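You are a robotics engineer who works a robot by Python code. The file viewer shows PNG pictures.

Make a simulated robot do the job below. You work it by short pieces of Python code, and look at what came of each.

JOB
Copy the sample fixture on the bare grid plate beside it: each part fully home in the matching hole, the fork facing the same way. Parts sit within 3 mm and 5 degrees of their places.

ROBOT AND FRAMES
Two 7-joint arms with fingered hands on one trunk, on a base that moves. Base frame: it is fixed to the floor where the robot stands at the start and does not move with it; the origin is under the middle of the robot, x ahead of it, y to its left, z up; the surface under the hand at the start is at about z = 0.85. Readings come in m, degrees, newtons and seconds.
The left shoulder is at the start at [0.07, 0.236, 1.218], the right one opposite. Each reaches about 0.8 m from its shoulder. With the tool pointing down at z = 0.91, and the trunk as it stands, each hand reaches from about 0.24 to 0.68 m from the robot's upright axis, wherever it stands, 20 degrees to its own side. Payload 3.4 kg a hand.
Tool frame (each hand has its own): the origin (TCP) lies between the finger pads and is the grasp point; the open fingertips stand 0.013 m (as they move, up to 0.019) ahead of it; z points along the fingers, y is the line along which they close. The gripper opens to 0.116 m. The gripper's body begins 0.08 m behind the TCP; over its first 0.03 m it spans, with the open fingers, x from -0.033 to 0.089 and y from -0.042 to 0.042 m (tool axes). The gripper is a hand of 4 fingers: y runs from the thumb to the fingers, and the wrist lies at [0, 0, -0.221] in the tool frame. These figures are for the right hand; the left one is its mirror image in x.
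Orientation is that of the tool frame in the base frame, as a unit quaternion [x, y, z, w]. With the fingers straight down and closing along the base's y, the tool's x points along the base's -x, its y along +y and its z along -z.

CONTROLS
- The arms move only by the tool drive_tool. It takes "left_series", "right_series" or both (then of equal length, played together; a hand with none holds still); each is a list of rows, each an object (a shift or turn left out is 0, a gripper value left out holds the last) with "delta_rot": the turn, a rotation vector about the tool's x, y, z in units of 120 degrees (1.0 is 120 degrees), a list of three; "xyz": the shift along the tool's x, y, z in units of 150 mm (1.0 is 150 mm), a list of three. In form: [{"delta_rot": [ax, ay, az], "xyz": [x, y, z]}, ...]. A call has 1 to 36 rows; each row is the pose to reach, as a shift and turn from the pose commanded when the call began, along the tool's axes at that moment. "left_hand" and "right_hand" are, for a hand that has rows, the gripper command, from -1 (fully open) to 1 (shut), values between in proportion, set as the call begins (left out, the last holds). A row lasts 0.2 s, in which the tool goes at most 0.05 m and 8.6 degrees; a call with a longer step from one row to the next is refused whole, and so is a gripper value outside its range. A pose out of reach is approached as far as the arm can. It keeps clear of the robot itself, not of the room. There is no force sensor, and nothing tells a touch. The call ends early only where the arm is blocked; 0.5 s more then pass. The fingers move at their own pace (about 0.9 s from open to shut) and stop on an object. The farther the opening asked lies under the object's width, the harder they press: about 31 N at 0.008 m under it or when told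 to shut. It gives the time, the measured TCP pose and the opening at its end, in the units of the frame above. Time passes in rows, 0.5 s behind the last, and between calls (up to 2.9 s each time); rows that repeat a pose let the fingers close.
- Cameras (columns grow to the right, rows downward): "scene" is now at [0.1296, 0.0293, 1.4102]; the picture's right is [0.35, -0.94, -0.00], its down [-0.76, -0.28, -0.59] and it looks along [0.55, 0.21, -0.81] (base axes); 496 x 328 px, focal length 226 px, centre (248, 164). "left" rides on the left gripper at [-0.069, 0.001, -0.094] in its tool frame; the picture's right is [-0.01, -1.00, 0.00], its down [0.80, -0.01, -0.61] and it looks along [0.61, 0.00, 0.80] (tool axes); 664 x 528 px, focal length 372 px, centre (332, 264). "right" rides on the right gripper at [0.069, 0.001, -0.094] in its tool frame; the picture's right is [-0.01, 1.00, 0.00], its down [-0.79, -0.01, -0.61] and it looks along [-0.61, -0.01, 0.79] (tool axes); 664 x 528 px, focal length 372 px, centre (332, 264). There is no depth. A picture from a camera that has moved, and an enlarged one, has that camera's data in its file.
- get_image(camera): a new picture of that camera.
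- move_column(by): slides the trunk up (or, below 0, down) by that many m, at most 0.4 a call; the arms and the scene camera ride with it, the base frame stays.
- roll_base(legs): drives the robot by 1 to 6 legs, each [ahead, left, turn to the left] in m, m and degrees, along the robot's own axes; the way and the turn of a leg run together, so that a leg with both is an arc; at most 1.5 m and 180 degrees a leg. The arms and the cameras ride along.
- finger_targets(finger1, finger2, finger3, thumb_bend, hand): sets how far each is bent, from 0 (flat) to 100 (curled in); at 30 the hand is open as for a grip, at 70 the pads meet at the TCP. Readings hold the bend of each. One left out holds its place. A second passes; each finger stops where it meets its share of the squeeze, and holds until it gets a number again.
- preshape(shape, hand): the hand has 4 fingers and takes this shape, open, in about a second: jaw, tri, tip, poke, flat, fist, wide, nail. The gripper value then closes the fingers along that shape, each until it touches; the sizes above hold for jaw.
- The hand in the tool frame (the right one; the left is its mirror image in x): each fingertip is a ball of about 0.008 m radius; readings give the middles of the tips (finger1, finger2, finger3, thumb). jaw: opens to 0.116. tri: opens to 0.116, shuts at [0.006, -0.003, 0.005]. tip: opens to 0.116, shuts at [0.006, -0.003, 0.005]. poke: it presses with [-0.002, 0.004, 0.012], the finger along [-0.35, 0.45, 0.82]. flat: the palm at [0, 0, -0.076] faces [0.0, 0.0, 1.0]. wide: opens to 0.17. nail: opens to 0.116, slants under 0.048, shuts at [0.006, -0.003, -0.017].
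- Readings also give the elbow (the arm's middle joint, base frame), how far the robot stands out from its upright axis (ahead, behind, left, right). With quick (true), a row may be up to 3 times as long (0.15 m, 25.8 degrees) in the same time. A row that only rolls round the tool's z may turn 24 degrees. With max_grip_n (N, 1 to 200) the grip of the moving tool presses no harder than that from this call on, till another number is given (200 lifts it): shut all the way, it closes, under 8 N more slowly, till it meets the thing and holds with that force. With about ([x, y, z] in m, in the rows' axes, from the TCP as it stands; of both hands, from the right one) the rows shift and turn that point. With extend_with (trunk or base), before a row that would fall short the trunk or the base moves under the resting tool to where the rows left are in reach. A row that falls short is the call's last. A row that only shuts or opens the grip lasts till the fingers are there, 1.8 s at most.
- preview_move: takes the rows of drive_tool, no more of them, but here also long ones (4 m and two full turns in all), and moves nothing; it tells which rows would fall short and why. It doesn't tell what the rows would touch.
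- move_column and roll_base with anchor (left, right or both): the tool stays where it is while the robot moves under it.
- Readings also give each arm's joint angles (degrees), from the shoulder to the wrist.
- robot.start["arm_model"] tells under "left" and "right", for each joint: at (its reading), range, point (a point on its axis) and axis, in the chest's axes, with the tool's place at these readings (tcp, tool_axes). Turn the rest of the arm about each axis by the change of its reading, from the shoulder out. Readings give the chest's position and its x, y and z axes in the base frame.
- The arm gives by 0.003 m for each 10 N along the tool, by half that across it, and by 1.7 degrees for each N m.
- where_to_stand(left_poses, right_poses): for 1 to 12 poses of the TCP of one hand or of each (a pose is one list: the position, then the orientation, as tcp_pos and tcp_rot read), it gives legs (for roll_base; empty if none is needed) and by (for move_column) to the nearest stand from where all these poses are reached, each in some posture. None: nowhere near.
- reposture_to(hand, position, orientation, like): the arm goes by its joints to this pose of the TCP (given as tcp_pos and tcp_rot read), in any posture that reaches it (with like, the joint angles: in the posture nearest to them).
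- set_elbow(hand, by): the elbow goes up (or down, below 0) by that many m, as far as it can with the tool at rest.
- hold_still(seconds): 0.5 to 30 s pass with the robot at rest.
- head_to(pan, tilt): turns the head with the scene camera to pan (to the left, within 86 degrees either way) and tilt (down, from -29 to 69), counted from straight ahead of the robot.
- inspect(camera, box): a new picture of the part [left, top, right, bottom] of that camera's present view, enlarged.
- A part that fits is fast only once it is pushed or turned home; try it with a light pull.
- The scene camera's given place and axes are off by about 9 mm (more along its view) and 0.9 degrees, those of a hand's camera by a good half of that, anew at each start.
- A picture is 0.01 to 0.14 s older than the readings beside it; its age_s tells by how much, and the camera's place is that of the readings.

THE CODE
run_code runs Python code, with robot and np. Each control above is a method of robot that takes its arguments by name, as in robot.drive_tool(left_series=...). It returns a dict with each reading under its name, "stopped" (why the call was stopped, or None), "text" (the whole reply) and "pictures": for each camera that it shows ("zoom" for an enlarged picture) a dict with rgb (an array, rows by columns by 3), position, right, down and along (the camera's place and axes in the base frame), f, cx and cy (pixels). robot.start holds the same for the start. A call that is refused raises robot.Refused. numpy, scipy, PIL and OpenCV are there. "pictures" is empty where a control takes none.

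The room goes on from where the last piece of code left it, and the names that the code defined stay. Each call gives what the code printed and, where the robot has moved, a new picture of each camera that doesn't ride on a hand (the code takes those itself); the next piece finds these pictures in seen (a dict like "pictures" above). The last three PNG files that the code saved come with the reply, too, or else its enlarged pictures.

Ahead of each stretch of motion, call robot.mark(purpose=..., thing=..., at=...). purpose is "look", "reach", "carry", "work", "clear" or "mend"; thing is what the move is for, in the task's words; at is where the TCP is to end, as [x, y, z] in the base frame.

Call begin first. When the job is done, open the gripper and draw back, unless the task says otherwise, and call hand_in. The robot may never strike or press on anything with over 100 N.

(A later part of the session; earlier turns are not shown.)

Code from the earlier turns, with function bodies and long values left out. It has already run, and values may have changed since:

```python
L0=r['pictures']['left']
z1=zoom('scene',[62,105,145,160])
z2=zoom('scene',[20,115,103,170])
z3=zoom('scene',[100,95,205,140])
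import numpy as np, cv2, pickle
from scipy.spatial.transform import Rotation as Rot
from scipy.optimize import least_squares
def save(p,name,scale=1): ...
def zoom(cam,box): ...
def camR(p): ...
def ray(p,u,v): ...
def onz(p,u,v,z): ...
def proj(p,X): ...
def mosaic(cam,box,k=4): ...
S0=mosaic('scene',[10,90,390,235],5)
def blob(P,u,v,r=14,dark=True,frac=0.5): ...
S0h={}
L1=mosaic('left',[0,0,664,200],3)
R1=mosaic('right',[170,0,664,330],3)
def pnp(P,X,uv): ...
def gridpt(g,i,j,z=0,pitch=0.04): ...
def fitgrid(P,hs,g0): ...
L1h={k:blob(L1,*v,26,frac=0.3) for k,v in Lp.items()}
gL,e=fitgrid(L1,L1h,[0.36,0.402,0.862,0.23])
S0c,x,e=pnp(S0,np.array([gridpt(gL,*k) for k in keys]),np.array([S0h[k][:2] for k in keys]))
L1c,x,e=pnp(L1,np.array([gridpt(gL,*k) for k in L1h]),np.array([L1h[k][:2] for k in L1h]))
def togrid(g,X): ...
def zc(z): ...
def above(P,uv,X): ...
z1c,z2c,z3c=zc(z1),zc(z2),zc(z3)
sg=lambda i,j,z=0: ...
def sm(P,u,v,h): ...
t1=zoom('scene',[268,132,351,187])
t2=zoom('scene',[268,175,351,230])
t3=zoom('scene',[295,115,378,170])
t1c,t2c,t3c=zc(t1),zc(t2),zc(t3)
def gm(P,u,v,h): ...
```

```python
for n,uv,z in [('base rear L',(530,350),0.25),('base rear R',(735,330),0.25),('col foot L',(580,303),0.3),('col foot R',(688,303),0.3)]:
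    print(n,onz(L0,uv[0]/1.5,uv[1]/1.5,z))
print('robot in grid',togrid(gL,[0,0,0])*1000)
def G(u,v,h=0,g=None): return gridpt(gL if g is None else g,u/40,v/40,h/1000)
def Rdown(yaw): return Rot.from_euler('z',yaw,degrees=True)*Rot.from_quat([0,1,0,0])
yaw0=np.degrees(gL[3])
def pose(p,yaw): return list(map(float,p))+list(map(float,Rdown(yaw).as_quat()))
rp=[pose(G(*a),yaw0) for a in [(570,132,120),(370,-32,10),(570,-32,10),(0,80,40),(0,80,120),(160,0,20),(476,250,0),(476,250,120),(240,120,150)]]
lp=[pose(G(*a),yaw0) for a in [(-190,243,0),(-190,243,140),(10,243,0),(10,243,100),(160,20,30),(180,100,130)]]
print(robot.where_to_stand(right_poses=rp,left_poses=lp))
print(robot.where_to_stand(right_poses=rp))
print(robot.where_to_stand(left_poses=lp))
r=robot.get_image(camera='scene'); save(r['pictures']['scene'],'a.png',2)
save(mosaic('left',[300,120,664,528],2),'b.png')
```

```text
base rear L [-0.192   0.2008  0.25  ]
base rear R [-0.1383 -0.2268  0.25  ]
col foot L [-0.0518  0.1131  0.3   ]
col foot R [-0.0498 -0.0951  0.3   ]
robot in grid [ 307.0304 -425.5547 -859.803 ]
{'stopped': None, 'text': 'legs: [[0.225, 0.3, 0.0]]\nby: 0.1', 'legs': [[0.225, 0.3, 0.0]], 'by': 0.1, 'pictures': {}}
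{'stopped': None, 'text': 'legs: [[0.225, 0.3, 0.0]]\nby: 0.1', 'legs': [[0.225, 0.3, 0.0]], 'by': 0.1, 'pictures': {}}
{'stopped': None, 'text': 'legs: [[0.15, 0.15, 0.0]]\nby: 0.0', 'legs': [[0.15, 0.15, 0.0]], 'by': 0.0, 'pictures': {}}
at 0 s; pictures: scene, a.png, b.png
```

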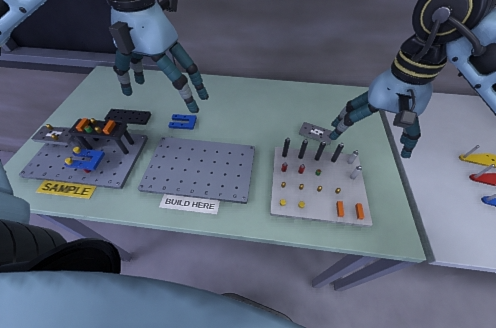

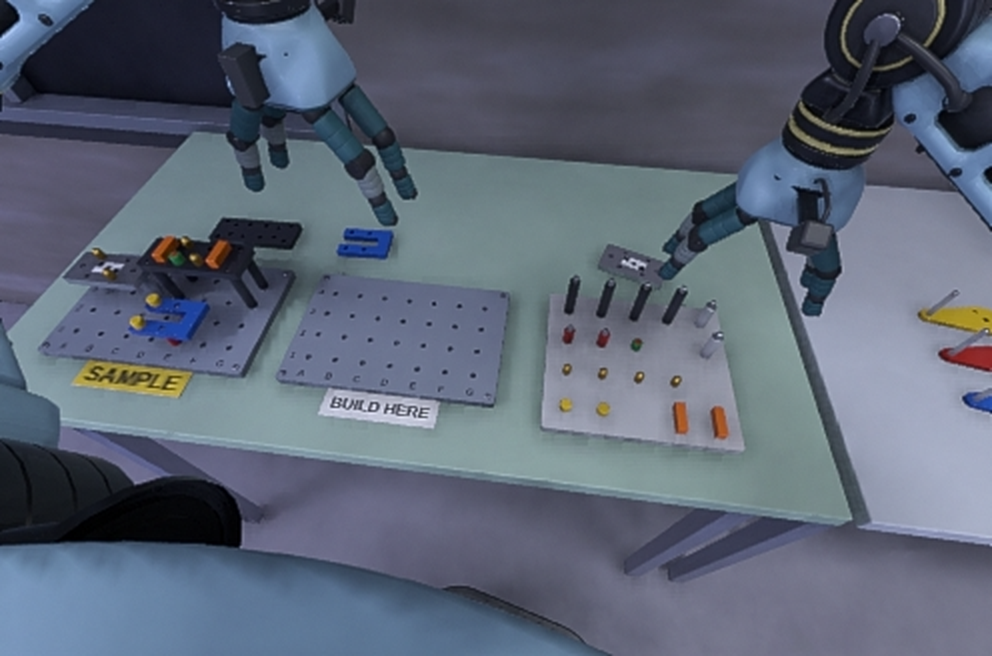

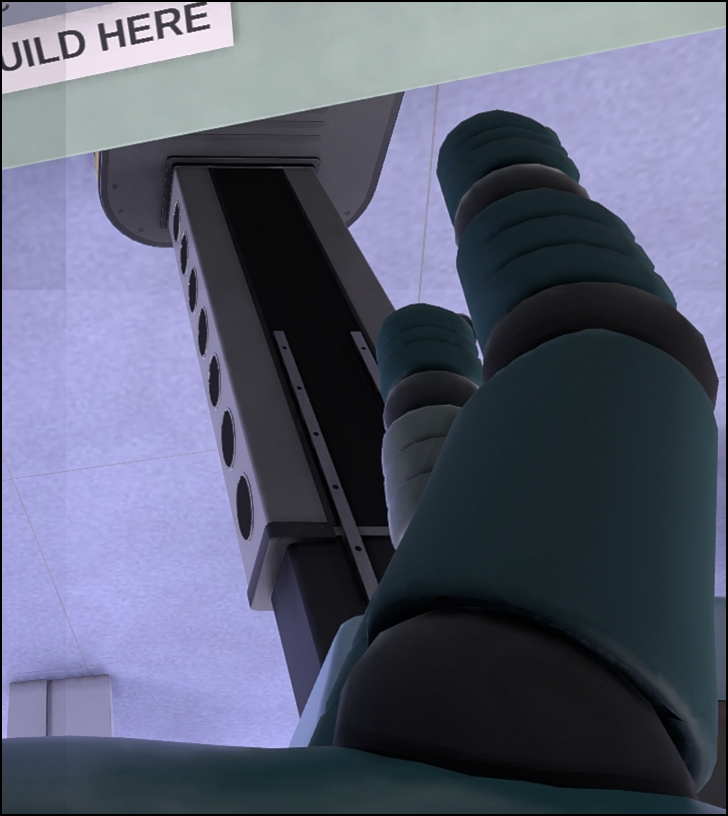

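```python
lib3=r'''
AM=robot.start['arm_model']
def fk(hand,q):
    m=AM[hand]; R=np.eye(3); t=np.zeros(3); pts=[];axs=[]
    for i in range(7):
        a=np.array(m['axis'][i]); a=a/np.linalg.norm(a); p=np.array(m['point'][i])
        pts.append(R@p+t); axs.append(R@a)
        Ri=Rot.from_rotvec(a*np.radians(q[i]-m['at'][i])).as_matrix()
        t=R@(p-Ri@p)+t; R=R@Ri
    return R@np.array(m['tcp'])+t, R@np.array(m['tool_axes']).T, np.array(pts),np.array(axs)
def ik(hand,p,Rm,q0,margin=4,it=80):
    m=AM[hand]; rg=np.array(m['range']); lo,hi=rg[:,0]+margin,rg[:,1]-margin
    q=np.clip(np.array(q0,float),lo,hi)
    for _ in range(it):
        P,R,pts,axs=fk(hand,q)
        e=np.concatenate([p-P,0.25*Rot.from_matrix(Rm@R.T).as_rotvec()])
        if np.linalg.norm(e)<2e-4: break
        J=np.concatenate([np.cross(axs,P-pts),0.25*axs],1).T
        free=np.ones(7)
        for k in range(3):
            Jf=J*free; dq=Jf.T@np.linalg.solve(Jf@Jf.T+2e-4*np.eye(6),e)
            hit=((q<=lo+1e-6)&(dq<0))|((q>=hi-1e-6)&(dq>0))
            if not hit.any(): break
            free[hit]=0
        dq=np.degrees(dq); dq*=min(1,12/np.abs(dq).max())
        q=np.clip(q+dq,lo,hi)
    return q,np.linalg.norm(e)
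'''
open('lib.py','a').write(lib3); exec(lib3)
def chest_pose(stand,u,v,h,yaw):
    su,sv,head,cz=stand  # grid mm, heading relative to grid v axis
    o=G(su,sv); a=np.radians(yaw0+head); Rz=Rot.from_euler('z',a).as_matrix()
    p=Rz.T@(G(u,v,h)-[o[0],o[1],cz]); return p,Rz.T@Rdown(yaw0+yaw).as_matrix()
RP=[(570,132,120),(570,132,30),(370,-32,10),(570,-32,10),(0,80,40),(0,80,120),(160,0,20),(476,250,0),(476,250,100),(240,120,150),(20,98,70)]
LP=[(-190,243,0),(-190,243,130),(10,243,0),(10,243,100),(160,20,30),(180,100,130),(180,100,75)]
for stand in [(94,-320,0,1.218),(94,-290,0,1.218),(94,-260,0,1.218),(60,-290,0,1.218)]:
    print(stand)
    for hand,PP in (('right',RP),('left',LP)):
        for a in PP:
            p,Rm=chest_pose(stand,*a,0); q,e=ik(hand,p,Rm,AM[hand]['at'])
            print(' ',hand,a,q.round(0),round(e*1000,1))
```

```text
(94, -320, 0, 1.218)
  right (570, 132, 120) [ 59.  77. -57.  89. -97.  93.  99.] 0.1
  right (570, 132, 30) [ 51.  74. -62.  85. -99.  80.  99.] 0.2
  right (370, -32, 10) [  40.   84.  -69.  139. -116.   75.  147.] 0.0
  right (570, -32, 10) [ 40. 107. -74. 117. -93.  56. 104.] 0.0
  right (0, 80, 40) [  62.   -3.  -77.   80. -120.   97.  167.] 0.1
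  right (0, 80, 120) [  64.   -5.  -67.   83. -120.  110.  168.] 0.2
  right (160, 0, 20) [  40.   30.  -67.  123. -129.  106.  168.] 0.0
  right (476, 250, 0) [  63.   42.  -66.   53. -109.   83.   99.] 0.1
  right (476, 250, 100) [  71.   46.  -64.   62. -107.   95.  102.] 0.1
  right (240, 120, 150) [  69.   40.  -64.  108. -101.  106.  153.] 0.0
  right (20, 98, 70) [  69.    1.  -79.   82. -113.   97.  167.] 0.0
  left (-190, 243, 0) [ 73.  40. -88.  65.  82. -77. 116.] 0.0
  left (-190, 243, 130) [ 85.  44. -83.  73.  86. -92. 119.] 0.1
  left (10, 243, 0) [ 75.  13. -91.  56.  80. -78. 134.] 0.0
  left (10, 243, 100) [ 84.  17. -87.  64.  85. -88. 137.] 0.1
  left (160, 20, 30) [  42.    1.  -67.   99.   42. -111.  168.] 0.0
  left (180, 100, 130) [ 108.   -3. -111.   81.  112.  -73.  167.] 0.0
  left (180, 100, 75) [ 101.   -5. -114.   79.  107.  -68.  168.] 0.1
(94, -290, 0, 1.218)
  right (570, 132, 120) [ 56.  84. -56.  96. -93.  90. 101.] 0.2
  right (570, 132, 30) [ 48.  81. -62.  92. -97.  77. 101.] 0.0
  right (370, -32, 10) [  47.   86.  -79.  140. -115.   73.  147.] 15.9
  right (570, -32, 10) [ 40. 112. -77. 122. -93.  51. 103.] 0.1
  right (0, 80, 40) [  52.   -4.  -71.   87. -131.  105.  168.] 0.0
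  right (0, 80, 120) [  61.   -5.  -66.   88. -121.  111.  168.] 15.9
  right (160, 0, 20) [  32.   29.  -63.  128. -135.  111.  168.] 0.6
  right (476, 250, 0) [  59.   50.  -66.   67. -108.   83.  104.] 0.1
  right (476, 250, 100) [  68.   53.  -62.   74. -105.   95.  106.] 0.0
  right (240, 120, 150) [  68.   43.  -63.  116. -100.  107.  158.] 0.2
  right (20, 98, 70) [  57.   -0.  -69.   89. -125.  107.  168.] 0.2
  left (-190, 243, 0) [ 73.  46. -89.  77.  81. -76. 121.] 0.0
  left (-190, 243, 130) [ 84.  50. -83.  84.  86. -92. 123.] 0.2
  left (10, 243, 0) [ 74.  19. -91.  69.  79. -79. 141.] 0.0
  left (10, 243, 100) [ 84.  22. -88.  76.  84. -89. 143.] 0.0
  left (160, 20, 30) [ 127.  -19. -136.  103.  138.  -34.  168.] 14.8
  left (180, 100, 130) [ 119.   -7. -120.   88.  125.  -62.  168.] 0.0
  left (180, 100, 75) [ 115.  -11. -126.   87.  124.  -55.  168.] 0.0
(94, -260, 0, 1.218)
  right (570, 132, 120) [ 54.  91. -57. 103. -90.  86. 102.] 0.0
  right (570, 132, 30) [ 45.  87. -63.  99. -95.  73. 102.] 0.0
  right (370, -32, 10) [  55.   88.  -91.  140. -114.   71.  146.] 35.3
  right (570, -32, 10) [ 40. 118. -82. 126. -94.  47. 102.] 0.0
  right (0, 80, 40) [  44.   -5.  -67.   93. -139.  111.  168.] 1.2
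  right (0, 80, 120) [  58.   -4.  -66.   92. -122.  111.  168.] 33.5
  right (160, 0, 20) [  26.   31.  -63.  133. -139.  111.  168.] 9.5
  right (476, 250, 0) [  56.   56.  -65.   78. -107.   82.  108.] 0.0
  right (476, 250, 100) [  64.   60.  -61.   84. -103.   95.  110.] 0.0
  right (240, 120, 150) [ 66.  46. -62. 123. -99. 107. 162.] 0.0
  right (20, 98, 70) [  51.   -1.  -66.   95. -130.  111.  168.] 7.0
  left (-190, 243, 0) [ 72.  52. -90.  87.  80. -76. 126.] 0.1
  left (-190, 243, 130) [ 84.  56. -83.  93.  87. -92. 127.] 0.0
  left (10, 243, 0) [ 74.  24. -92.  79.  77. -79. 147.] 0.1
  left (10, 243, 100) [ 83.  26. -88.  85.  84. -89. 149.] 0.0
  left (160, 20, 30) [ 129.  -19. -135.  108.  140.  -31.  168.] 25.4
  left (180, 100, 130) [ 128.  -10. -124.   94.  134.  -55.  168.] 0.0
  left (180, 100, 75) [ 124.  -16. -131.   93.  134.  -47.  167.] 0.1
(60, -290, 0, 1.218)
  right (570, 132, 120) [ 56.  84. -57.  90. -93.  90.  95.] 0.0
  right (570, 132, 30) [ 48.  81. -62.  86. -95.  77.  94.] 0.0
  right (370, -32, 10) [  42.   94.  -76.  140. -113.   67.  141.] 9.4
  right (570, -32, 10) [ 41. 112. -79. 116. -89.  51.  95.] 0.0
  right (0, 80, 40) [  51.    3.  -70.   94. -129.  106.  168.] 0.0
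  right (0, 80, 120) [  61.    3.  -66.   95. -118.  111.  168.] 18.6
  right (160, 0, 20) [  34.   38.  -64.  132. -131.  106.  168.] 0.0
  right (476, 250, 0) [  60.   51.  -65.   62. -107.   82.   98.] 0.0
  right (476, 250, 100) [  68.   55.  -62.   69. -105.   95.  101.] 0.1
  right (240, 120, 150) [ 66.  49. -61. 118. -99. 106. 153.] 0.0
  right (20, 98, 70) [  57.    7.  -69.   96. -122.  107.  168.] 0.1
  left (-190, 243, 0) [ 73.  43. -89.  77.  80. -77. 126.] 0.0
  left (-190, 243, 130) [ 84.  46. -84.  84.  86. -92. 128.] 0.1
  left (10, 243, 0) [ 75.  13. -92.  64.  79. -79. 142.] 0.1
  left (10, 243, 100) [ 84.  16. -88.  71.  85. -88. 145.] 0.1
  left (160, 20, 30) [ 121.  -19. -133.   96.  135.  -40.  168.] 24.4
  left (180, 100, 130) [ 117.  -13. -119.   80.  127.  -64.  167.] 0.0
  left (180, 100, 75) [ 113.  -17. -125.   78.  126.  -58.  167.] 0.0
at 0 s; pictures: none, as the robot has not moved
```

```python
pickle.dump(dict(S0=S0,S0c=S0c,L1=L1,L1h=L1h,R1=R1,S0h=S0h,gL=gL),open('start.pkl','wb'))
state0={k:v for k,v in robot.start.items() if k not in('pictures',)}
tgt=G(85,-325); d=tgt[:2]-np.array([0.0008,-0.0018]); turn=yaw0-0.4
a=np.radians(0.4+turn/2); leg=[float(d[0]*np.cos(a)+d[1]*np.sin(a)),float(-d[0]*np.sin(a)+d[1]*np.cos(a)),float(turn)]
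print(leg)
robot.mark(purpose='reach',thing='the parts on the tray and the bare grid plate',at=[float(x) for x in G(370,77,120)])
r=robot.roll_base(legs=[leg]); print(r['text']); last=r
```

```text
[0.07556199747411414, 0.23341737271969532, 12.318980717415787]
time: 2.3
left_tcp_pos: [0.3726, 0.5932, 1.1676]
left_tcp_rot: [-0.106, 0.994, -0.002, -0.002]
left_width: 0.1158
left_shape: jaw
left_bend: [30.0, 30.0, 30.0, 30.0]
left_fingertips: [[-0.0191, 0.0658, 0.0052], [0.0185, 0.0665, 0.0051], [0.0187, -0.0662, 0.0048], [-0.0189, -0.0659, 0.0054]]
left_joint angles: [101.0, 66.8, -69.7, 114.6, 107.9, -115.2, 142.7]
left_elbow: [0.1446, 0.7463, 1.2542]
right_tcp_pos: [0.5439, 0.2455, 1.0954]
right_tcp_rot: [-0.104, 0.995, -0.001, 0.0]
right_width: 0.1161
right_shape: jaw
right_bend: [30.0, 30.0, 30.0, 30.0]
right_fingertips: [[0.019, 0.0657, 0.0048], [-0.019, 0.0652, 0.0048], [-0.0188, -0.0662, 0.0055], [0.0189, -0.0657, 0.0049]]
right_joint angles: [81.2, 25.3, -61.0, 91.8, -98.0, 115.2, 152.6]
right_elbow: [0.4407, -0.0162, 1.1923]
trunk travel left (down, up): [-0.725, 0.215]
robot x, y, heading: [0.0523, 0.2376, 12.0]
stands out: [0.531, 0.263, 0.549, 0.402]
chest position: [0.0548, 0.2416, 1.2186]
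chest axes: [[0.9782, 0.2077, -0.0031], [-0.2078, 0.9782, -0.002], [0.0026, 0.0026, 1.0]]
head pan, tilt: [20.5, 53.9]
at 2 s; pictures: scene
```

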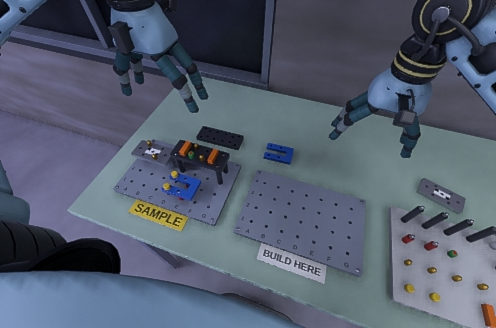

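```python
S1=mosaic('scene',[100,115,496,328],5); save(S1,'a.png')
L2=mosaic('left',[0,0,664,330],3); save(L2,'b.png')
R2=mosaic('right',[0,0,664,440],3); save(R2,'c.png')
st2={k:v for k,v in last.items() if k!='pictures'}
```

```text
at 2 s; pictures: a.png, b.png, c.png
```

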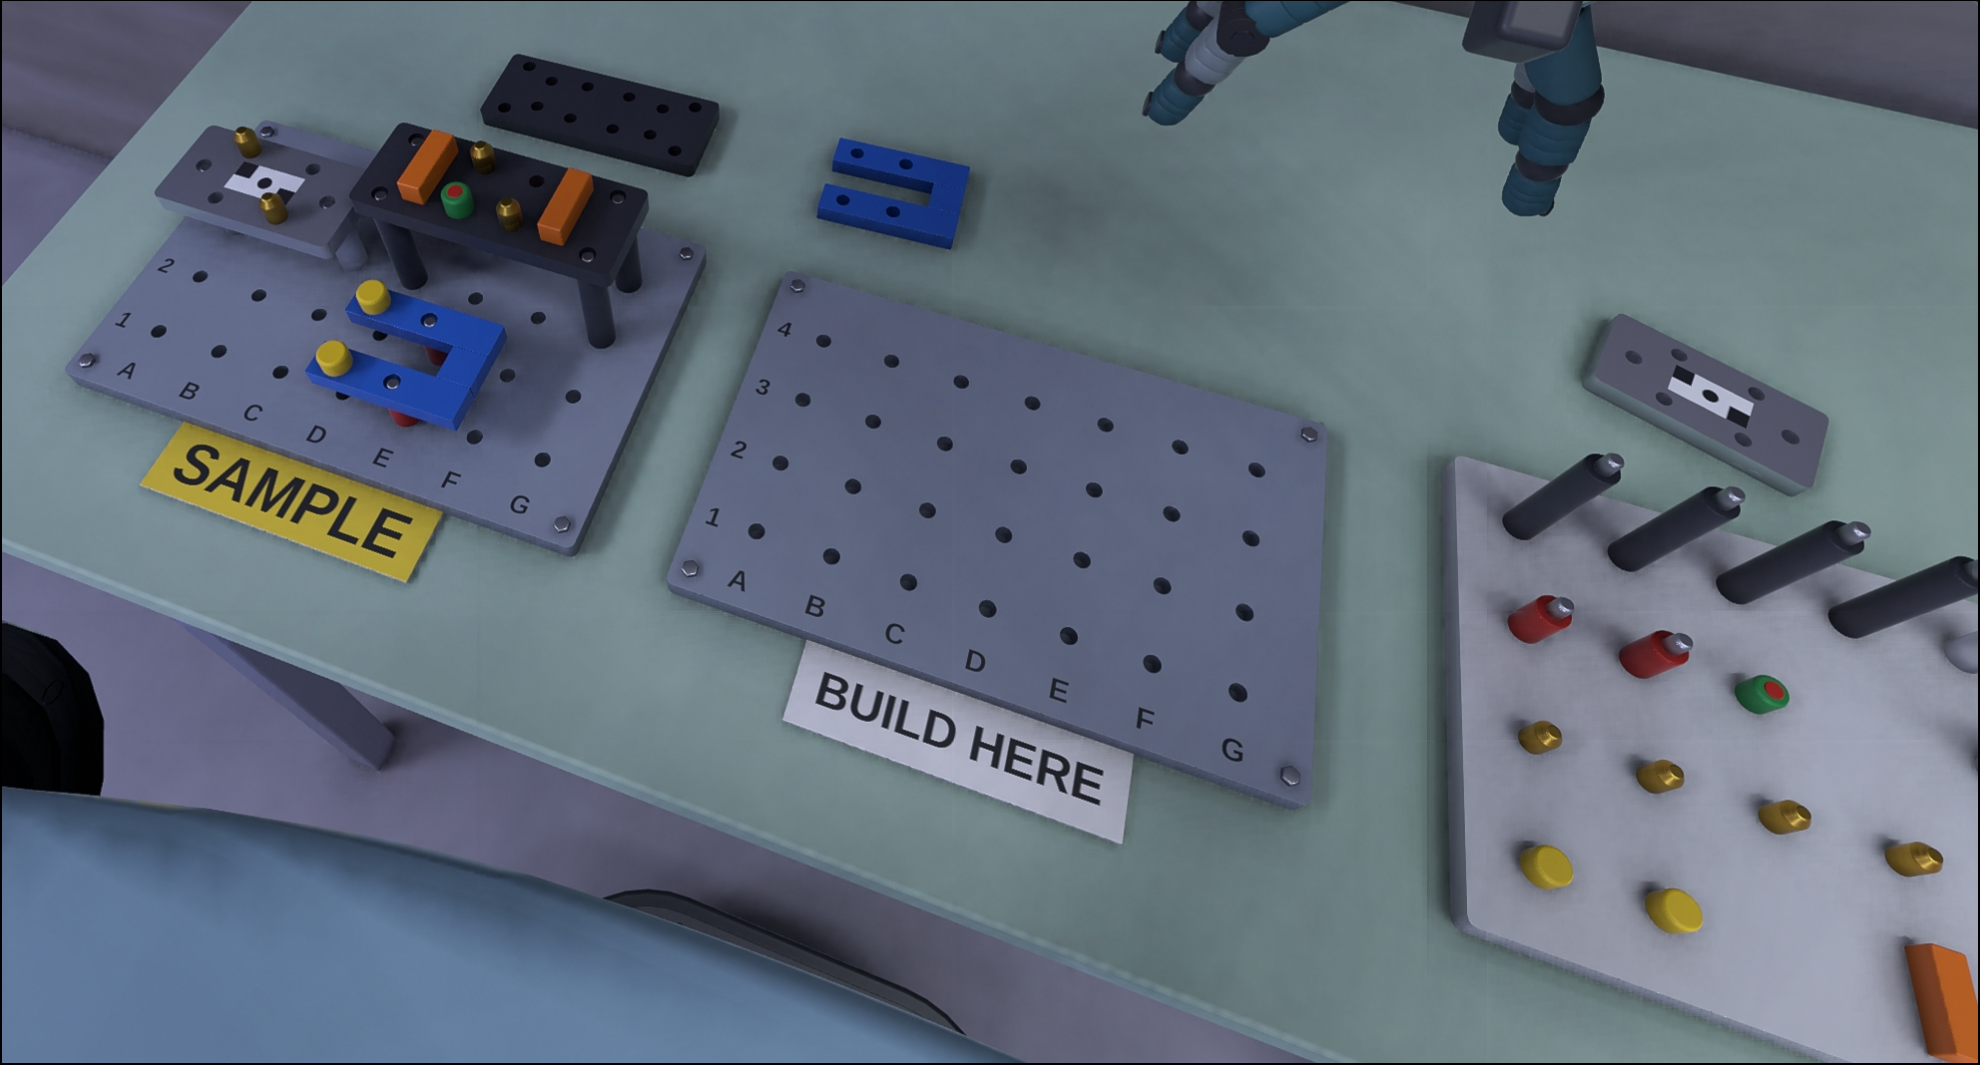

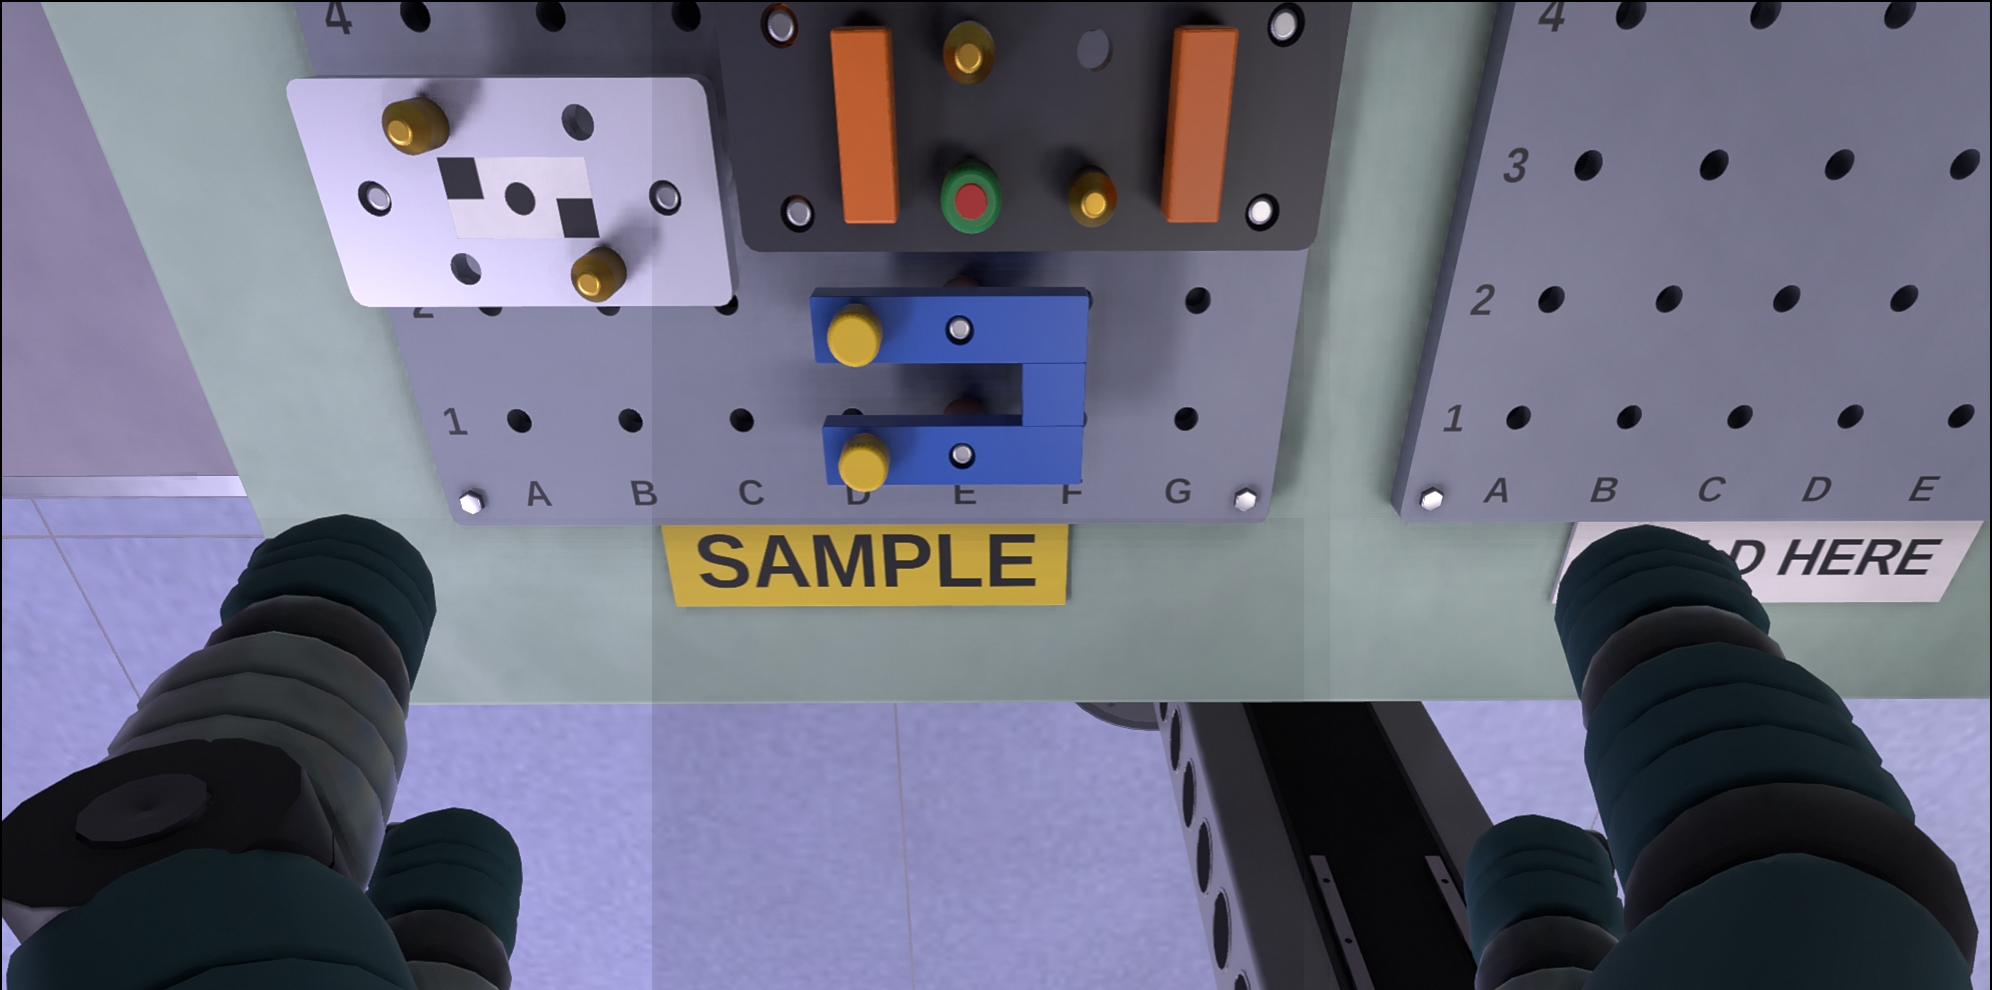

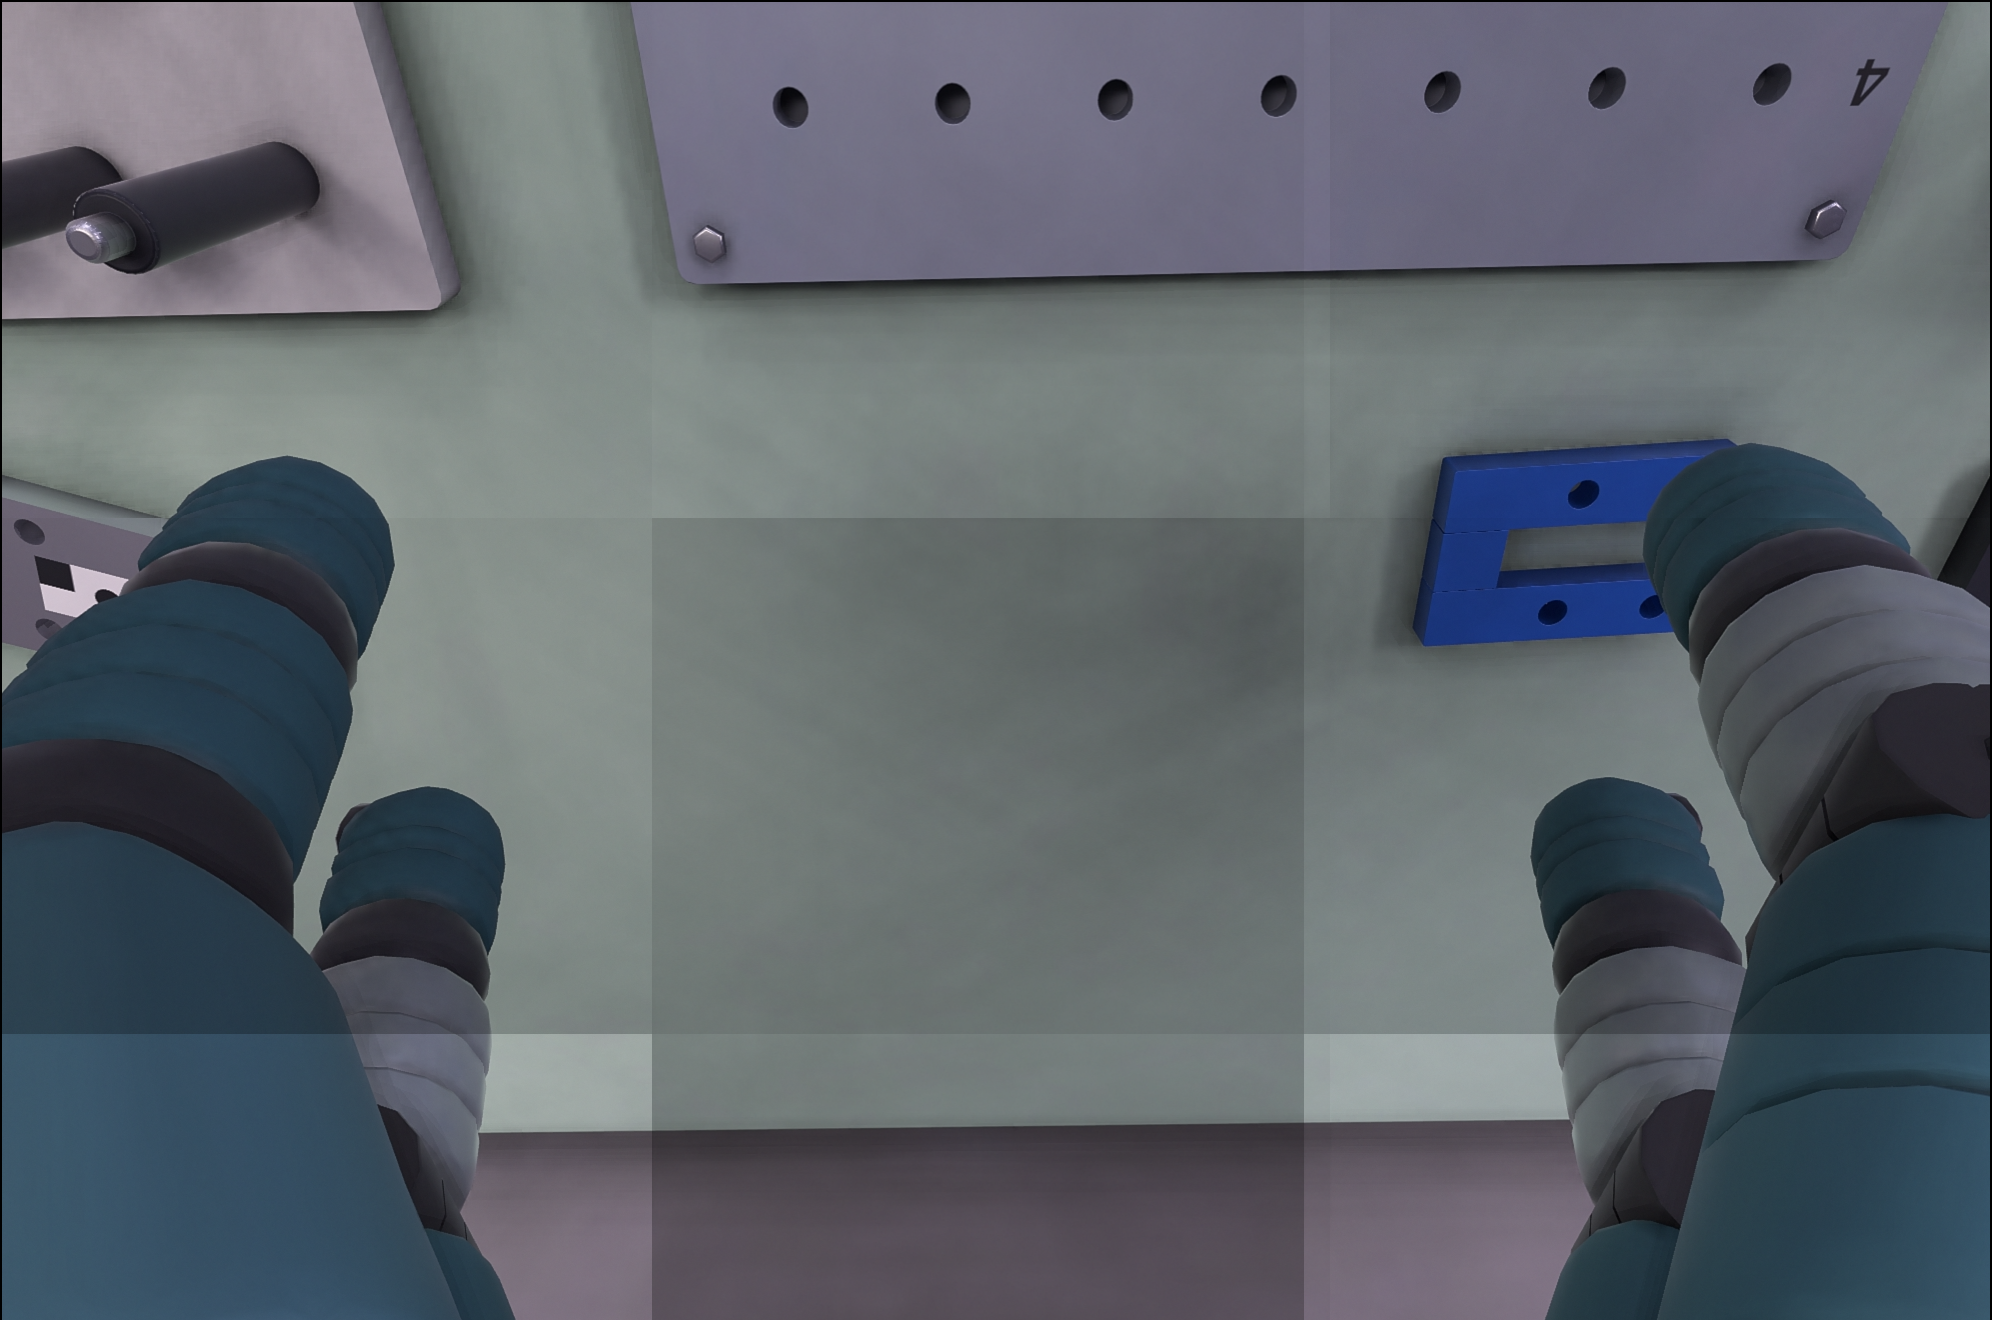

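```python
lib4=r'''
# ---- work in grid coordinates (mm): u along A->G, v along 1->4, h above the plate's top
def gcam(P,g):
    "camera P expressed in grid frame g (mm)"
    x,y,zz,a=g[:4]; c,s=np.cos(a),np.sin(a)
    Rg=np.array([[s,c,0],[-c,s,0],[0,0,1]])  # columns: u,v,h in base
    Q=dict(P); Q['position']=Rg.T@(np.array(P['position'])-[x,y,zz])*1000
    R=Rg.T@camR(P); Q['right'],Q['down'],Q['along']=R.T; return Q
def pnpg(P,X,uv,loss='linear'):
    X=np.array(X,float); uv=np.array(uv,float)[:,:2]
    def mk(x):
        Q=dict(P); R=Rot.from_rotvec(x[3:]).as_matrix()@camR(P)
        Q['position']=np.array(P['position'])+x[:3]*1000; Q['right'],Q['down'],Q['along']=R.T; return Q
    s=least_squares(lambda x:(proj(mk(x),X)-uv).ravel(),np.zeros(6),loss=loss)
    return mk(s.x),np.sqrt(np.mean(s.fun**2)),s.fun.reshape(-1,2)
def circle(C,r,n=48,R=None):
    t=np.linspace(0,2*np.pi,n,endpoint=False); d=np.stack([np.cos(t),np.sin(t),0*t],1)*r
    if R is not None: d=d@R.T
    return np.asarray(C,float)+d
from scipy.ndimage import map_coordinates, gaussian_filter
def samp(img,uv):
    if img.ndim==2: return map_coordinates(img,[uv[...,1]-0.5,uv[...,0]-0.5],order=1,mode='nearest')
    return np.stack([samp(img[...,c],uv) for c in range(img.shape[2])],-1)
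def rimfit(P,C,r=4.6,w=2.0,R=None,img=None,sign=1,n=48):
    "fit a circle (dark inside) in the plane through C; returns centre (3d), radius, rms, share of inliers"
    g=img if img is not None else gaussian_filter(P['rgb'].astype(np.float32).mean(2),0.8)
    C=np.array(C,float); R=np.eye(3) if R is None else R
    t=np.linspace(0,2*np.pi,n,endpoint=False); D2=np.stack([np.cos(t),np.sin(t)],1); D=D2@R[:,:2].T
    for it,ww in enumerate([w,min(w,1.2),0.7]):
        rs=np.linspace(r-ww,r+ww,61)
        I=samp(g,proj(P,C+D[:,None,:]*rs[None,:,None]))
        dI=np.gradient(I,axis=1)*sign; k=np.clip(dI.argmax(1),1,59); ar=np.arange(n)
        a,b,c=dI[ar,k-1],dI[ar,k],dI[ar,k+1]; den=a-2*b+c; off=np.clip(np.where(np.abs(den)>1e-9,0.5*(a-c)/np.where(den==0,1,den),0),-1,1)
        rr=rs[k]+off*(rs[1]-rs[0]); pts=D2*rr[:,None]
        s=least_squares(lambda x:np.linalg.norm(pts-x[:2],axis=1)-x[2],[0,0,r],loss='cauchy',f_scale=0.12)
        C=C+R[:,:2]@s.x[:2]; r=s.x[2]
    return C,r,np.median(np.abs(s.fun)),np.mean(np.abs(s.fun)<0.2)
def inview(P,X,m=12):
    c=(np.asarray(X,float)-np.array(P['position']))@camR(P); uv=proj(P,X); h,w=P['rgb'].shape[:2]
    return c[2]>0 and m<uv[0]<w-m and m<uv[1]<h-m
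def gray(P): return gaussian_filter(P['rgb'].astype(np.float32).mean(2),0.8)
def refine(P,holes,rounds=2,w=2.5,rlim=(4.1,5.1),verbose=False,r0=4.6):
    g=gray(P)
    for it in range(rounds):
        X=[];U=[];rr=[]
        for Hh in holes:
            if not all(inview(P,q,3) for q in circle(Hh,5.5,6)): continue
            try: C,r,e,sh=rimfit(P,Hh,r=r0,w=w if it==0 else 1.2,img=g)
            except Exception: continue
            if sh>0.72 and rlim[0]<r<rlim[1]: X.append(Hh);U.append(proj(P,C));rr.append(r)
        if len(X)<4: return None,len(X),None
        P,e,res=pnpg(P,X,U,'soft_l1')
    P['obs']=(np.array(X,float),np.array(U))
    if verbose: print('holes',len(X),'rms',round(e,3),'r',np.round(np.median(rr),3))
    return P,len(X),e
GRID=[np.array([40.*i,40.*j,0]) for i in range(7) for j in range(4)]
SGRID=[x-[360,0,0] for x in GRID]
'''
open('lib.py','a').write(lib4); exec(lib4)
S1g=gcam(S1,gL); S1g,e,_=pnpg(S1g,[(0,0,0),(240,0,0),(0,120,0),(240,120,0),(-360,0,0),(-120,0,0)],[(756,531),(1238,692),(823,341),(1256,469),(158,331),(542,459)]); print(e)
S1g,n,e=refine(S1g,GRID+SGRID,verbose=True); print(S1g['position'],gcam(S1,gL)['position'])
L2g=gcam(L2,gL); L2g,e,_=pnpg(L2g,[(0,0,0),(160,0,0),(0,80,0),(-360,0,0),(-120,0,0),(-120,40,0)],[(1518,417),(1961,415),(1588,165),(519,420),(1186,419),(1197,300)]); print(e)
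L2g,n,e=refine(L2g,GRID+SGRID,verbose=True); print(L2g['position'],gcam(L2,gL)['position'])
L1g=gcam(L1c,gL); L1g,n,e=refine(L1g,GRID+SGRID,verbose=True); print(L1g['position'],gcam(L1,gL)['position'])
S0g=gcam(S0c,gL); S0g,n,e=refine(S0g,GRID+SGRID,verbose=True); print(S0g['position'],gcam(S0,gL)['position'])
def tri(*obs):
    A=np.zeros((3,3));b=np.zeros(3)
    for P,uv in obs:
        d=ray(P,*uv); M=np.eye(3)-np.outer(d,d); A+=M; b+=M@np.array(P['position'])
    return np.linalg.solve(A,b)
for n,a,b in [('grayC',(520,198),(264,183)),('grayE',(578,122),(312,169)),('grayE2',(466,268),(215,197)),('blackE',(1094,48),(536,181)),('green',(970,201),(455,191)),('y1',(863,465),(331,352)),('y2',(854,338),(371,291)),('brassG',(399,131),(244,131)),('brassB',(1094,204),(507,203)),('pegE1',(962,455),(392,383)),('pegG3',(1261,212),(588,256))]:
    print(n,tri((L2g,a),(S1g,b))+[360,0,0])
```

```text
0.23837098190347822
holes 24 rms 0.078 r 4.192
[  59.5433 -210.8013  554.4032] [  56.4995 -192.4761  550.297 ]
0.3673690052946797
holes 18 rms 0.066 r 4.24
[-190.3945  131.609   402.4396] [-187.9551  139.2862  400.397 ]
holes 19 rms 0.048 r 4.263
[135.3052  75.3794 403.1401] [137.0232  81.6209 402.197 ]
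Traceback (most recent call last):
  File "code14", line 66, in <module>
    S0g=gcam(S0c,gL); S0g,n,e=refine(S0g,GRID+SGRID,verbose=True); print(S0g['position'],gcam(S0,gL)['position'])
                                                                         ~~~^^^^^^^^^^^^
TypeError: 'NoneType' object is not subscriptable
at 2 s; pictures: none, as the robot has not moved
```

```python
lib5=r'''
def refine(P,holes,rounds=2,w=2.0,rlim=(3.8,4.7),verbose=False,r0=4.25,minsh=0.7):
    g=gray(P)
    for it in range(rounds):
        X=[];U=[];rr=[]
        for Hh in holes:
            if not all(inview(P,q,3) for q in circle(Hh,5.0,6)): continue
            try: C,r,e,sh=rimfit(P,Hh,r=r0,w=w if it==0 else 1.0,img=g)
            except Exception: continue
            if sh>minsh and rlim[0]<r<rlim[1]: X.append(Hh);U.append(proj(P,C));rr.append(r)
        if len(X)<4: return None,len(X),None
        P,e,res=pnpg(P,X,U,'soft_l1')
    P['obs']=(np.array(X,float),np.array(U))
    if verbose: print('holes',len(X),'rms',round(e,3),'r',np.round(np.median(rr),3))
    return P,len(X),e
def tri(*obs):
    A=np.zeros((3,3));b=np.zeros(3)
    for P,uv in obs:
        d=ray(P,*uv); M=np.eye(3)-np.outer(d,d); A+=M; b+=M@np.array(P['position'])
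    return np.linalg.solve(A,b)
'''
open('lib.py','a').write(lib5); exec(lib5)
S0g=gcam(S0c,gL); S0g,n,e=refine(S0g,GRID+SGRID,verbose=True,minsh=0.5); print(S0g['position'],gcam(S0,gL)['position'])
S1g,n,e=refine(S1g,GRID+SGRID,verbose=True,minsh=0.5)
for n,a,b in [('grayC',(520,198),(264,183)),('grayE',(578,122),(312,169)),('grayE2',(466,268),(215,197)),('blackE',(1094,48),(536,181)),('green',(970,201),(455,191)),('y1',(863,465),(331,352)),('y2',(854,338),(371,291)),('brassG',(399,131),(244,131)),('brassB',(1094,204),(507,203)),('pegE1',(962,455),(392,383)),('pegG3',(1261,212),(588,256))]:
    print(n,tri((L2g,a),(S1g,b))+[360,0,0])
print('rims in L2')
for n,C in dict(gA=(0,80,57),gC=(80,80,57),gE=(60,98,57),gE2=(20,62,57),bE=(195,115,82),bG3=(240,80,82),bD3=(120,80,82),fE1=(160,0,37),fE2=(160,40,37)).items():
    c,r,e,sh=rimfit(L2g,np.array(C)-[360,0,0],r=4.6,w=1.5,sign=1 if n!='bE' else -1); print(n,c+[360,0,0],round(r,2),round(sh,2))
print('fork corners',[(onz(L2g,u,v,37)+[360,0,0])[:2].round(1) for u,v in [(810,296),(1088,295),(1081,484),(826,484),(823,427),(1022,426),(1023,363),(815,363)]])
print('orange',[(onz(L2g,u,v,96)+[360,0,0])[:2].round(1) for u,v in [(831,29),(891,27),(898,223),(845,222),(1175,28),(1239,28),(1218,221),(1167,221)]])
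print('gray',[(onz(L2g,u,v,57)+[360,0,0])[:2].round(1) for u,v in [(500,78),(500,306),(320,195),(722,200)]])
print('loose fork',[onz(S1g,*blob(S1g,u,v,12)[:2],0)[:2].round(1) for u,v in [(857,153),(906,164),(843,200),(893,211)]])
print('loose black',[onz(S1g,*blob(S1g,u,v,12)[:2],0)[:2].round(1) for u,v in [(529,66),(695,107),(504,107),(674,151)]])
print('loose gray',[onz(S1g,*blob(S1g,u,v,13)[:2],0)[:2].round(1) for u,v in [(1633,357),(1790,437),(1710,396)]])
for n,a,b in [('k1',(1390,243),(1615,460)),('k2',(1480,252),(1737,493)),('r1',(1376,367),(1566,604)),('g',(1545,406),(1774,690)),('b1',(1370,465),(1549,733)),('b4',(1645,495),(1931,856))]:
    print(n,tri((S0g,a),(S1g,b)))
```

```text
holes 38 rms 0.546 r 4.128
[ 307.9219 -311.2661  554.051 ] [ 306.9833 -292.6839  550.397 ]
holes 40 rms 0.087 r 4.185
grayC [39.9558 80.0435 57.6224]
grayE [59.8539 97.9764 57.5391]
grayE2 [20.06   62.2993 57.718 ]
blackE [194.6038 115.4414  81.9814]
green [164.8737  85.1757  96.7127]
y1 [127.6115   0.8023  47.9316]
y2 [127.9851  40.5216  48.4169]
brassG [20.7229 98.2914 75.0531]
brassB [195.0745  84.9515  99.812 ]
pegE1 [159.8403  -0.0918  35.9558]
pegG3 [240.0246  80.0137  80.8531]
rims in L2
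gA [-0.081  79.9872 57.    ] 4.4 0.96
gC [79.8999 79.9687 57.    ] 4.36 1.0
gE [59.9367 97.9568 57.    ] 4.2 1.0
gE2 [19.9334 61.9846 57.    ] 4.18 0.98
bE [194.4083 115.2162  82.    ] 3.76 0.77
bG3 [240.0023  79.9733  82.    ] 4.36 0.98
bD3 [119.9418  79.9595  82.    ] 4.39 1.0
fE1 [159.9473  -0.0274  37.    ] 4.47 0.98
fE2 [159.9865  39.8946  37.    ] 4.46 0.98
fork corners [array([114.3,  50.1]), array([199.6,  50.1]), array([200. ,  -9.8]), array([113.7,  -9.5]), array([114.5,   9.8]), array([179.8,   9.9]), array([179.9,  30. ]), array([113.9,  30.2])]
orange [array([133.7, 119.9]), array([147.3, 120.3]), array([146.8,  80.1]), array([133.6,  80.4]), array([211.8, 119.9]), array([226.3, 119.9]), array([226.2,  80.4]), array([213.5,  80.4])]
gray [array([ 41.9, 108. ]), array([27. , 52.1]), array([-14.8,  80.9]), array([95.5, 79.4])]
loose fork [array([-19.7, 261.6]), array([ 12.1, 263.2]), array([-17.9, 221.8]), array([ 13.9, 223.3])]
loose black [array([-251.5,  261.5]), array([-131.9,  264. ]), array([-250.7,  221.9]), array([-131.1,  224.3])]
loose gray [array([438.1, 262.5]), array([513.4, 236.3]), array([475.9, 249.7])]
k1 [369.6705 132.3718  78.9251]
k2 [420.3531 132.9197  78.5518]
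r1 [369.551   77.4043  34.5783]
g [469.7253  77.1397  14.4355]
b1 [370.2342  23.3905  14.4117]
b4 [519.536   22.4702  16.7979]
at 2 s; pictures: none, as the robot has not moved
```

```python
lib6=r'''
def Rg_of(g):
    c,s=np.cos(g[3]),np.sin(g[3]); return np.array([[s,c,0],[-c,s,0],[0,0,1]])
def tool_g(st,hand,g=None):
    "measured tool pose in grid coordinates (mm, 3x3)"
    g=GF[hand] if g is None else g; Rg=Rg_of(g)
    return Rg.T@(np.array(st[hand+'_tcp_pos'])-g[:3])*1000, Rg.T@Rot.from_quat(st[hand+'_tcp_rot']).as_matrix()
RD0=np.array([[0,-1,0],[-1,0,0],[0,0,-1.]])   # tool axes (columns) in grid, yaw 0: x=-v, y=-u, z=down
def RY(yaw): return Rot.from_euler('z',yaw,degrees=True).as_matrix()@RD0
def yawof(R): return np.degrees(Rot.from_matrix(R@RD0.T).as_rotvec())
def path_rows(p0,R0,way,vmax=40.,wmax=7.5,ease=True,rnd=0.):
    "way: list of (p,R) in grid; returns poses, one per row, along the polyline (corners rounded by rnd mm)"
    P=[np.array(p0,float)]+[np.array(w[0],float) for w in way]; Rs=[R0]+[w[1] for w in way]
    ps=[P[0]];rs=[Rot.from_matrix(R0)]
    for i in range(1,len(P)):
        dr=Rot.from_matrix(Rs[i]@Rs[i-1].T).as_rotvec()
        n=max(2,int(np.linalg.norm(P[i]-P[i-1])/1.0),int(np.degrees(np.linalg.norm(dr))*4))
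        for t in np.linspace(0,1,n+1)[1:]:
            ps.append(P[i-1]+t*(P[i]-P[i-1])); rs.append(Rot.from_rotvec(dr*t)*Rot.from_matrix(Rs[i-1]))
    ps=np.array(ps)
    if rnd>0 and len(ps)>5:
        k=int(min(rnd,len(ps)//2-1)); pad=np.concatenate([2*ps[0]-ps[k:0:-1],ps,2*ps[-1]-ps[-2:-k-2:-1]])
        ker=np.ones(2*k+1)/(2*k+1); ps=np.stack([np.convolve(pad[:,c],ker,'valid') for c in range(3)],1)
    cost=[0]
    for i in range(1,len(ps)):
        cost.append(cost[-1]+max(np.linalg.norm(ps[i]-ps[i-1])/vmax,np.degrees((rs[i]*rs[i-1].inv()).magnitude())/wmax,1e-9))
    cost=np.array(cost); T=cost[-1]
    n=max(1,int(np.ceil(T)))
    if ease and T>1.2:
        n=int(np.ceil(T+1.0)); w=np.ones(n); w[0]=0.6; w[-1]=0.4
    else: w=np.ones(n)
    ts=np.cumsum(w)/w.sum()*T; out=[]
    for t in ts:
        i=int(np.clip(np.searchsorted(cost,t-1e-9),1,len(ps)-1)); f=np.clip((t-cost[i-1])/(cost[i]-cost[i-1]),0,1)
        out.append((ps[i-1]+f*(ps[i]-ps[i-1]),(Rot.from_rotvec((rs[i]*rs[i-1].inv()).as_rotvec()*f)*rs[i-1]).as_matrix()))
    out[-1]=(P[-1],Rs[-1]); return out
def to_series(p0,R0,poses):
    return [dict(xyz=[float(x) for x in R0.T@(p-p0)/150.],delta_rot=[float(x) for x in np.degrees(Rot.from_matrix(R0.T@R).as_rotvec())/120.]) for p,R in poses]
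def gval(mm): return float(np.clip(1-2*mm/116.,-1,1))
def rep(hand):
    p,R=tool_g(ST,hand); print(hand,'t',ST['time'],'pos',p.round(2),'rot',yawof(R).round(2),'err',(p-CMD[hand][0]).round(2),'w',round(ST[hand+'_width']*1000,1),'q',np.round(ST[hand+'_joint angles']).astype(int),'stop',ST['stopped'])
def keep(r):
    global ST
    ST={k:v for k,v in r.items() if k!='pictures'}
def play(hand,poses,grip=None,quiet=False,**kw):
    p0,R0=CMD[hand]; a={hand+'_series':to_series(p0,R0,poses)}
    if grip is not None: a[hand+'_hand']=grip
    r=robot.drive_tool(**a,**kw); keep(r); CMD[hand]=(np.array(poses[-1][0],float),poses[-1][1])
    if r['stopped']: print('STOPPED',r['text'])
    if not quiet: rep(hand)
    return r
def go(hand,way,grip=None,vmax=40.,wmax=7.5,rnd=0.,ease=True,quiet=False,**kw):
    return play(hand,path_rows(*CMD[hand],way,vmax,wmax,ease,rnd),grip,quiet,**kw)
def prev(hand,way,**k):
    p0,R0=CMD[hand]; r=robot.preview_move(**{hand+'_series':to_series(p0,R0,path_rows(p0,R0,way,**k))}); print(r['text']); return r
def mark(purpose,thing,p,hand='right'):
    g=GF[hand]; robot.mark(purpose=purpose,thing=thing,at=[float(x) for x in g[:3]+Rg_of(g)@np.array(p,float)/1000])
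def tips(hand): return np.array(ST[hand+'_fingertips'])*1000
'''
open('lib.py','a').write(lib6); exec(lib6)
# right camera, first look at where the grid lies for it
R2g=gcam(R2,gL)
for uv,X in [((790,106),(240,120)),((1772,84),(0,120))]: print(onz(R2g,*uv,0),X)
R1g=gcam(R1,gL)
for uv,X,h in [((675,450),(470,77.5),15),((1133,660),(370,132.5),79),((378,752),(570,132.5),54)]: print(onz(R1g,*uv,h),X)
keep(last)
print(tool_g(ST,'right',gL)[0],tool_g(ST,'left',gL)[0])
```

```text
[240.2942 119.207    0.    ] (240, 120)
[ -5.9228 119.9917   0.    ] (0, 120)
[465.6738  82.584   15.    ] (470, 77.5)
[362.0763 139.6818  79.    ] (370, 132.5)
[568.6948 139.7757  54.    ] (570, 132.5)
[187.3047 159.0505 235.597 ] [-189.5784   68.5068  307.797 ]
at 2 s; pictures: none, as the robot has not moved
```

```python
GF={'right':gL.copy(),'left':gL.copy()}
mark('reach','red post',(370,77.5,22))
r=robot.preshape(shape='tri',hand='right'); keep(r); print(r['text'])
CMD={h:tool_g(ST,h) for h in ('left','right')}
prev('right',[((370,77.5,125),RY(0))])
```

```text
time: 3.2
left_tcp_pos: [0.3728, 0.5911, 1.1687]
left_tcp_rot: [-0.105, 0.994, -0.001, -0.001]
left_width: 0.1158
left_shape: jaw
left_bend: [30.0, 30.0, 30.0, 30.0]
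left_fingertips: [[-0.0191, 0.0658, 0.0052], [0.0185, 0.0665, 0.0051], [0.0187, -0.0662, 0.0048], [-0.0189, -0.0659, 0.0054]]
left_joint angles: [101.0, 66.7, -69.7, 114.6, 107.9, -115.2, 142.8]
left_elbow: [0.1471, 0.7493, 1.2528]
right_tcp_pos: [0.543, 0.2435, 1.0946]
right_tcp_rot: [-0.104, 0.995, 0.0, -0.001]
right_width: 0.1161
right_shape: tri
right_bend: [30.0, 30.0, 30.0, 30.0]
right_fingertips: [[0.019, 0.0657, 0.0048], [-0.019, 0.0652, 0.0048], [-0.0188, -0.0662, 0.0055], [0.0189, -0.0657, 0.0049]]
right_joint angles: [81.1, 25.4, -61.0, 91.9, -98.0, 115.2, 152.6]
right_elbow: [0.4407, -0.0162, 1.1923]
trunk travel left (down, up): [-0.725, 0.215]
robot x, y, heading: [0.0524, 0.2376, 12.0]
stands out: [0.53, 0.263, 0.548, 0.404]
chest position: [0.0545, 0.2403, 1.2178]
chest axes: [[0.9782, 0.2075, -0.0027], [-0.2075, 0.9782, -0.0007], [0.0025, 0.0012, 1.0]]
head pan, tilt: [20.4, 53.9]
every row is in reach
right fingertips at the last pose, as now bent (base frame): [[0.471, 0.108, 0.981], [0.508, 0.116, 0.981], [0.537, -0.012, 0.981], [0.5, -0.021, 0.981]]
at 3 s; pictures: scene
```

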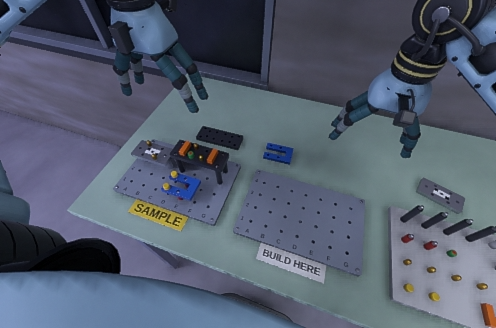

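```python
r=go('right',[((370,77.5,125),RY(0))],grip=gval(38)); print(tips('right'),ST['right_bend'])
print(r['pictures'].keys())
P=robot.get_image(camera='right')['pictures']['right']; save(P,'a.png',1.5)
save(zoom('scene',[370,130,496,300]),'b.png',2)
```

```text
right t 5.7 pos [373.11  77.03 127.3 ] rot [-0.03 -0.23 -0.32] err [ 3.11 -0.47  2.3 ] w 37.9 q [ 76  72 -76 121 -94  93 138] stop None
[[ 18.5  26.8   5. ]
 [-18.9  26.8   4.9]
 [-18.8 -26.8   3.9]
 [ 19.5 -27.3   5.6]] [57.0, 57.0, 57.0, 57.0]
dict_keys([])
at 6 s; pictures: scene, a.png, b.png
```

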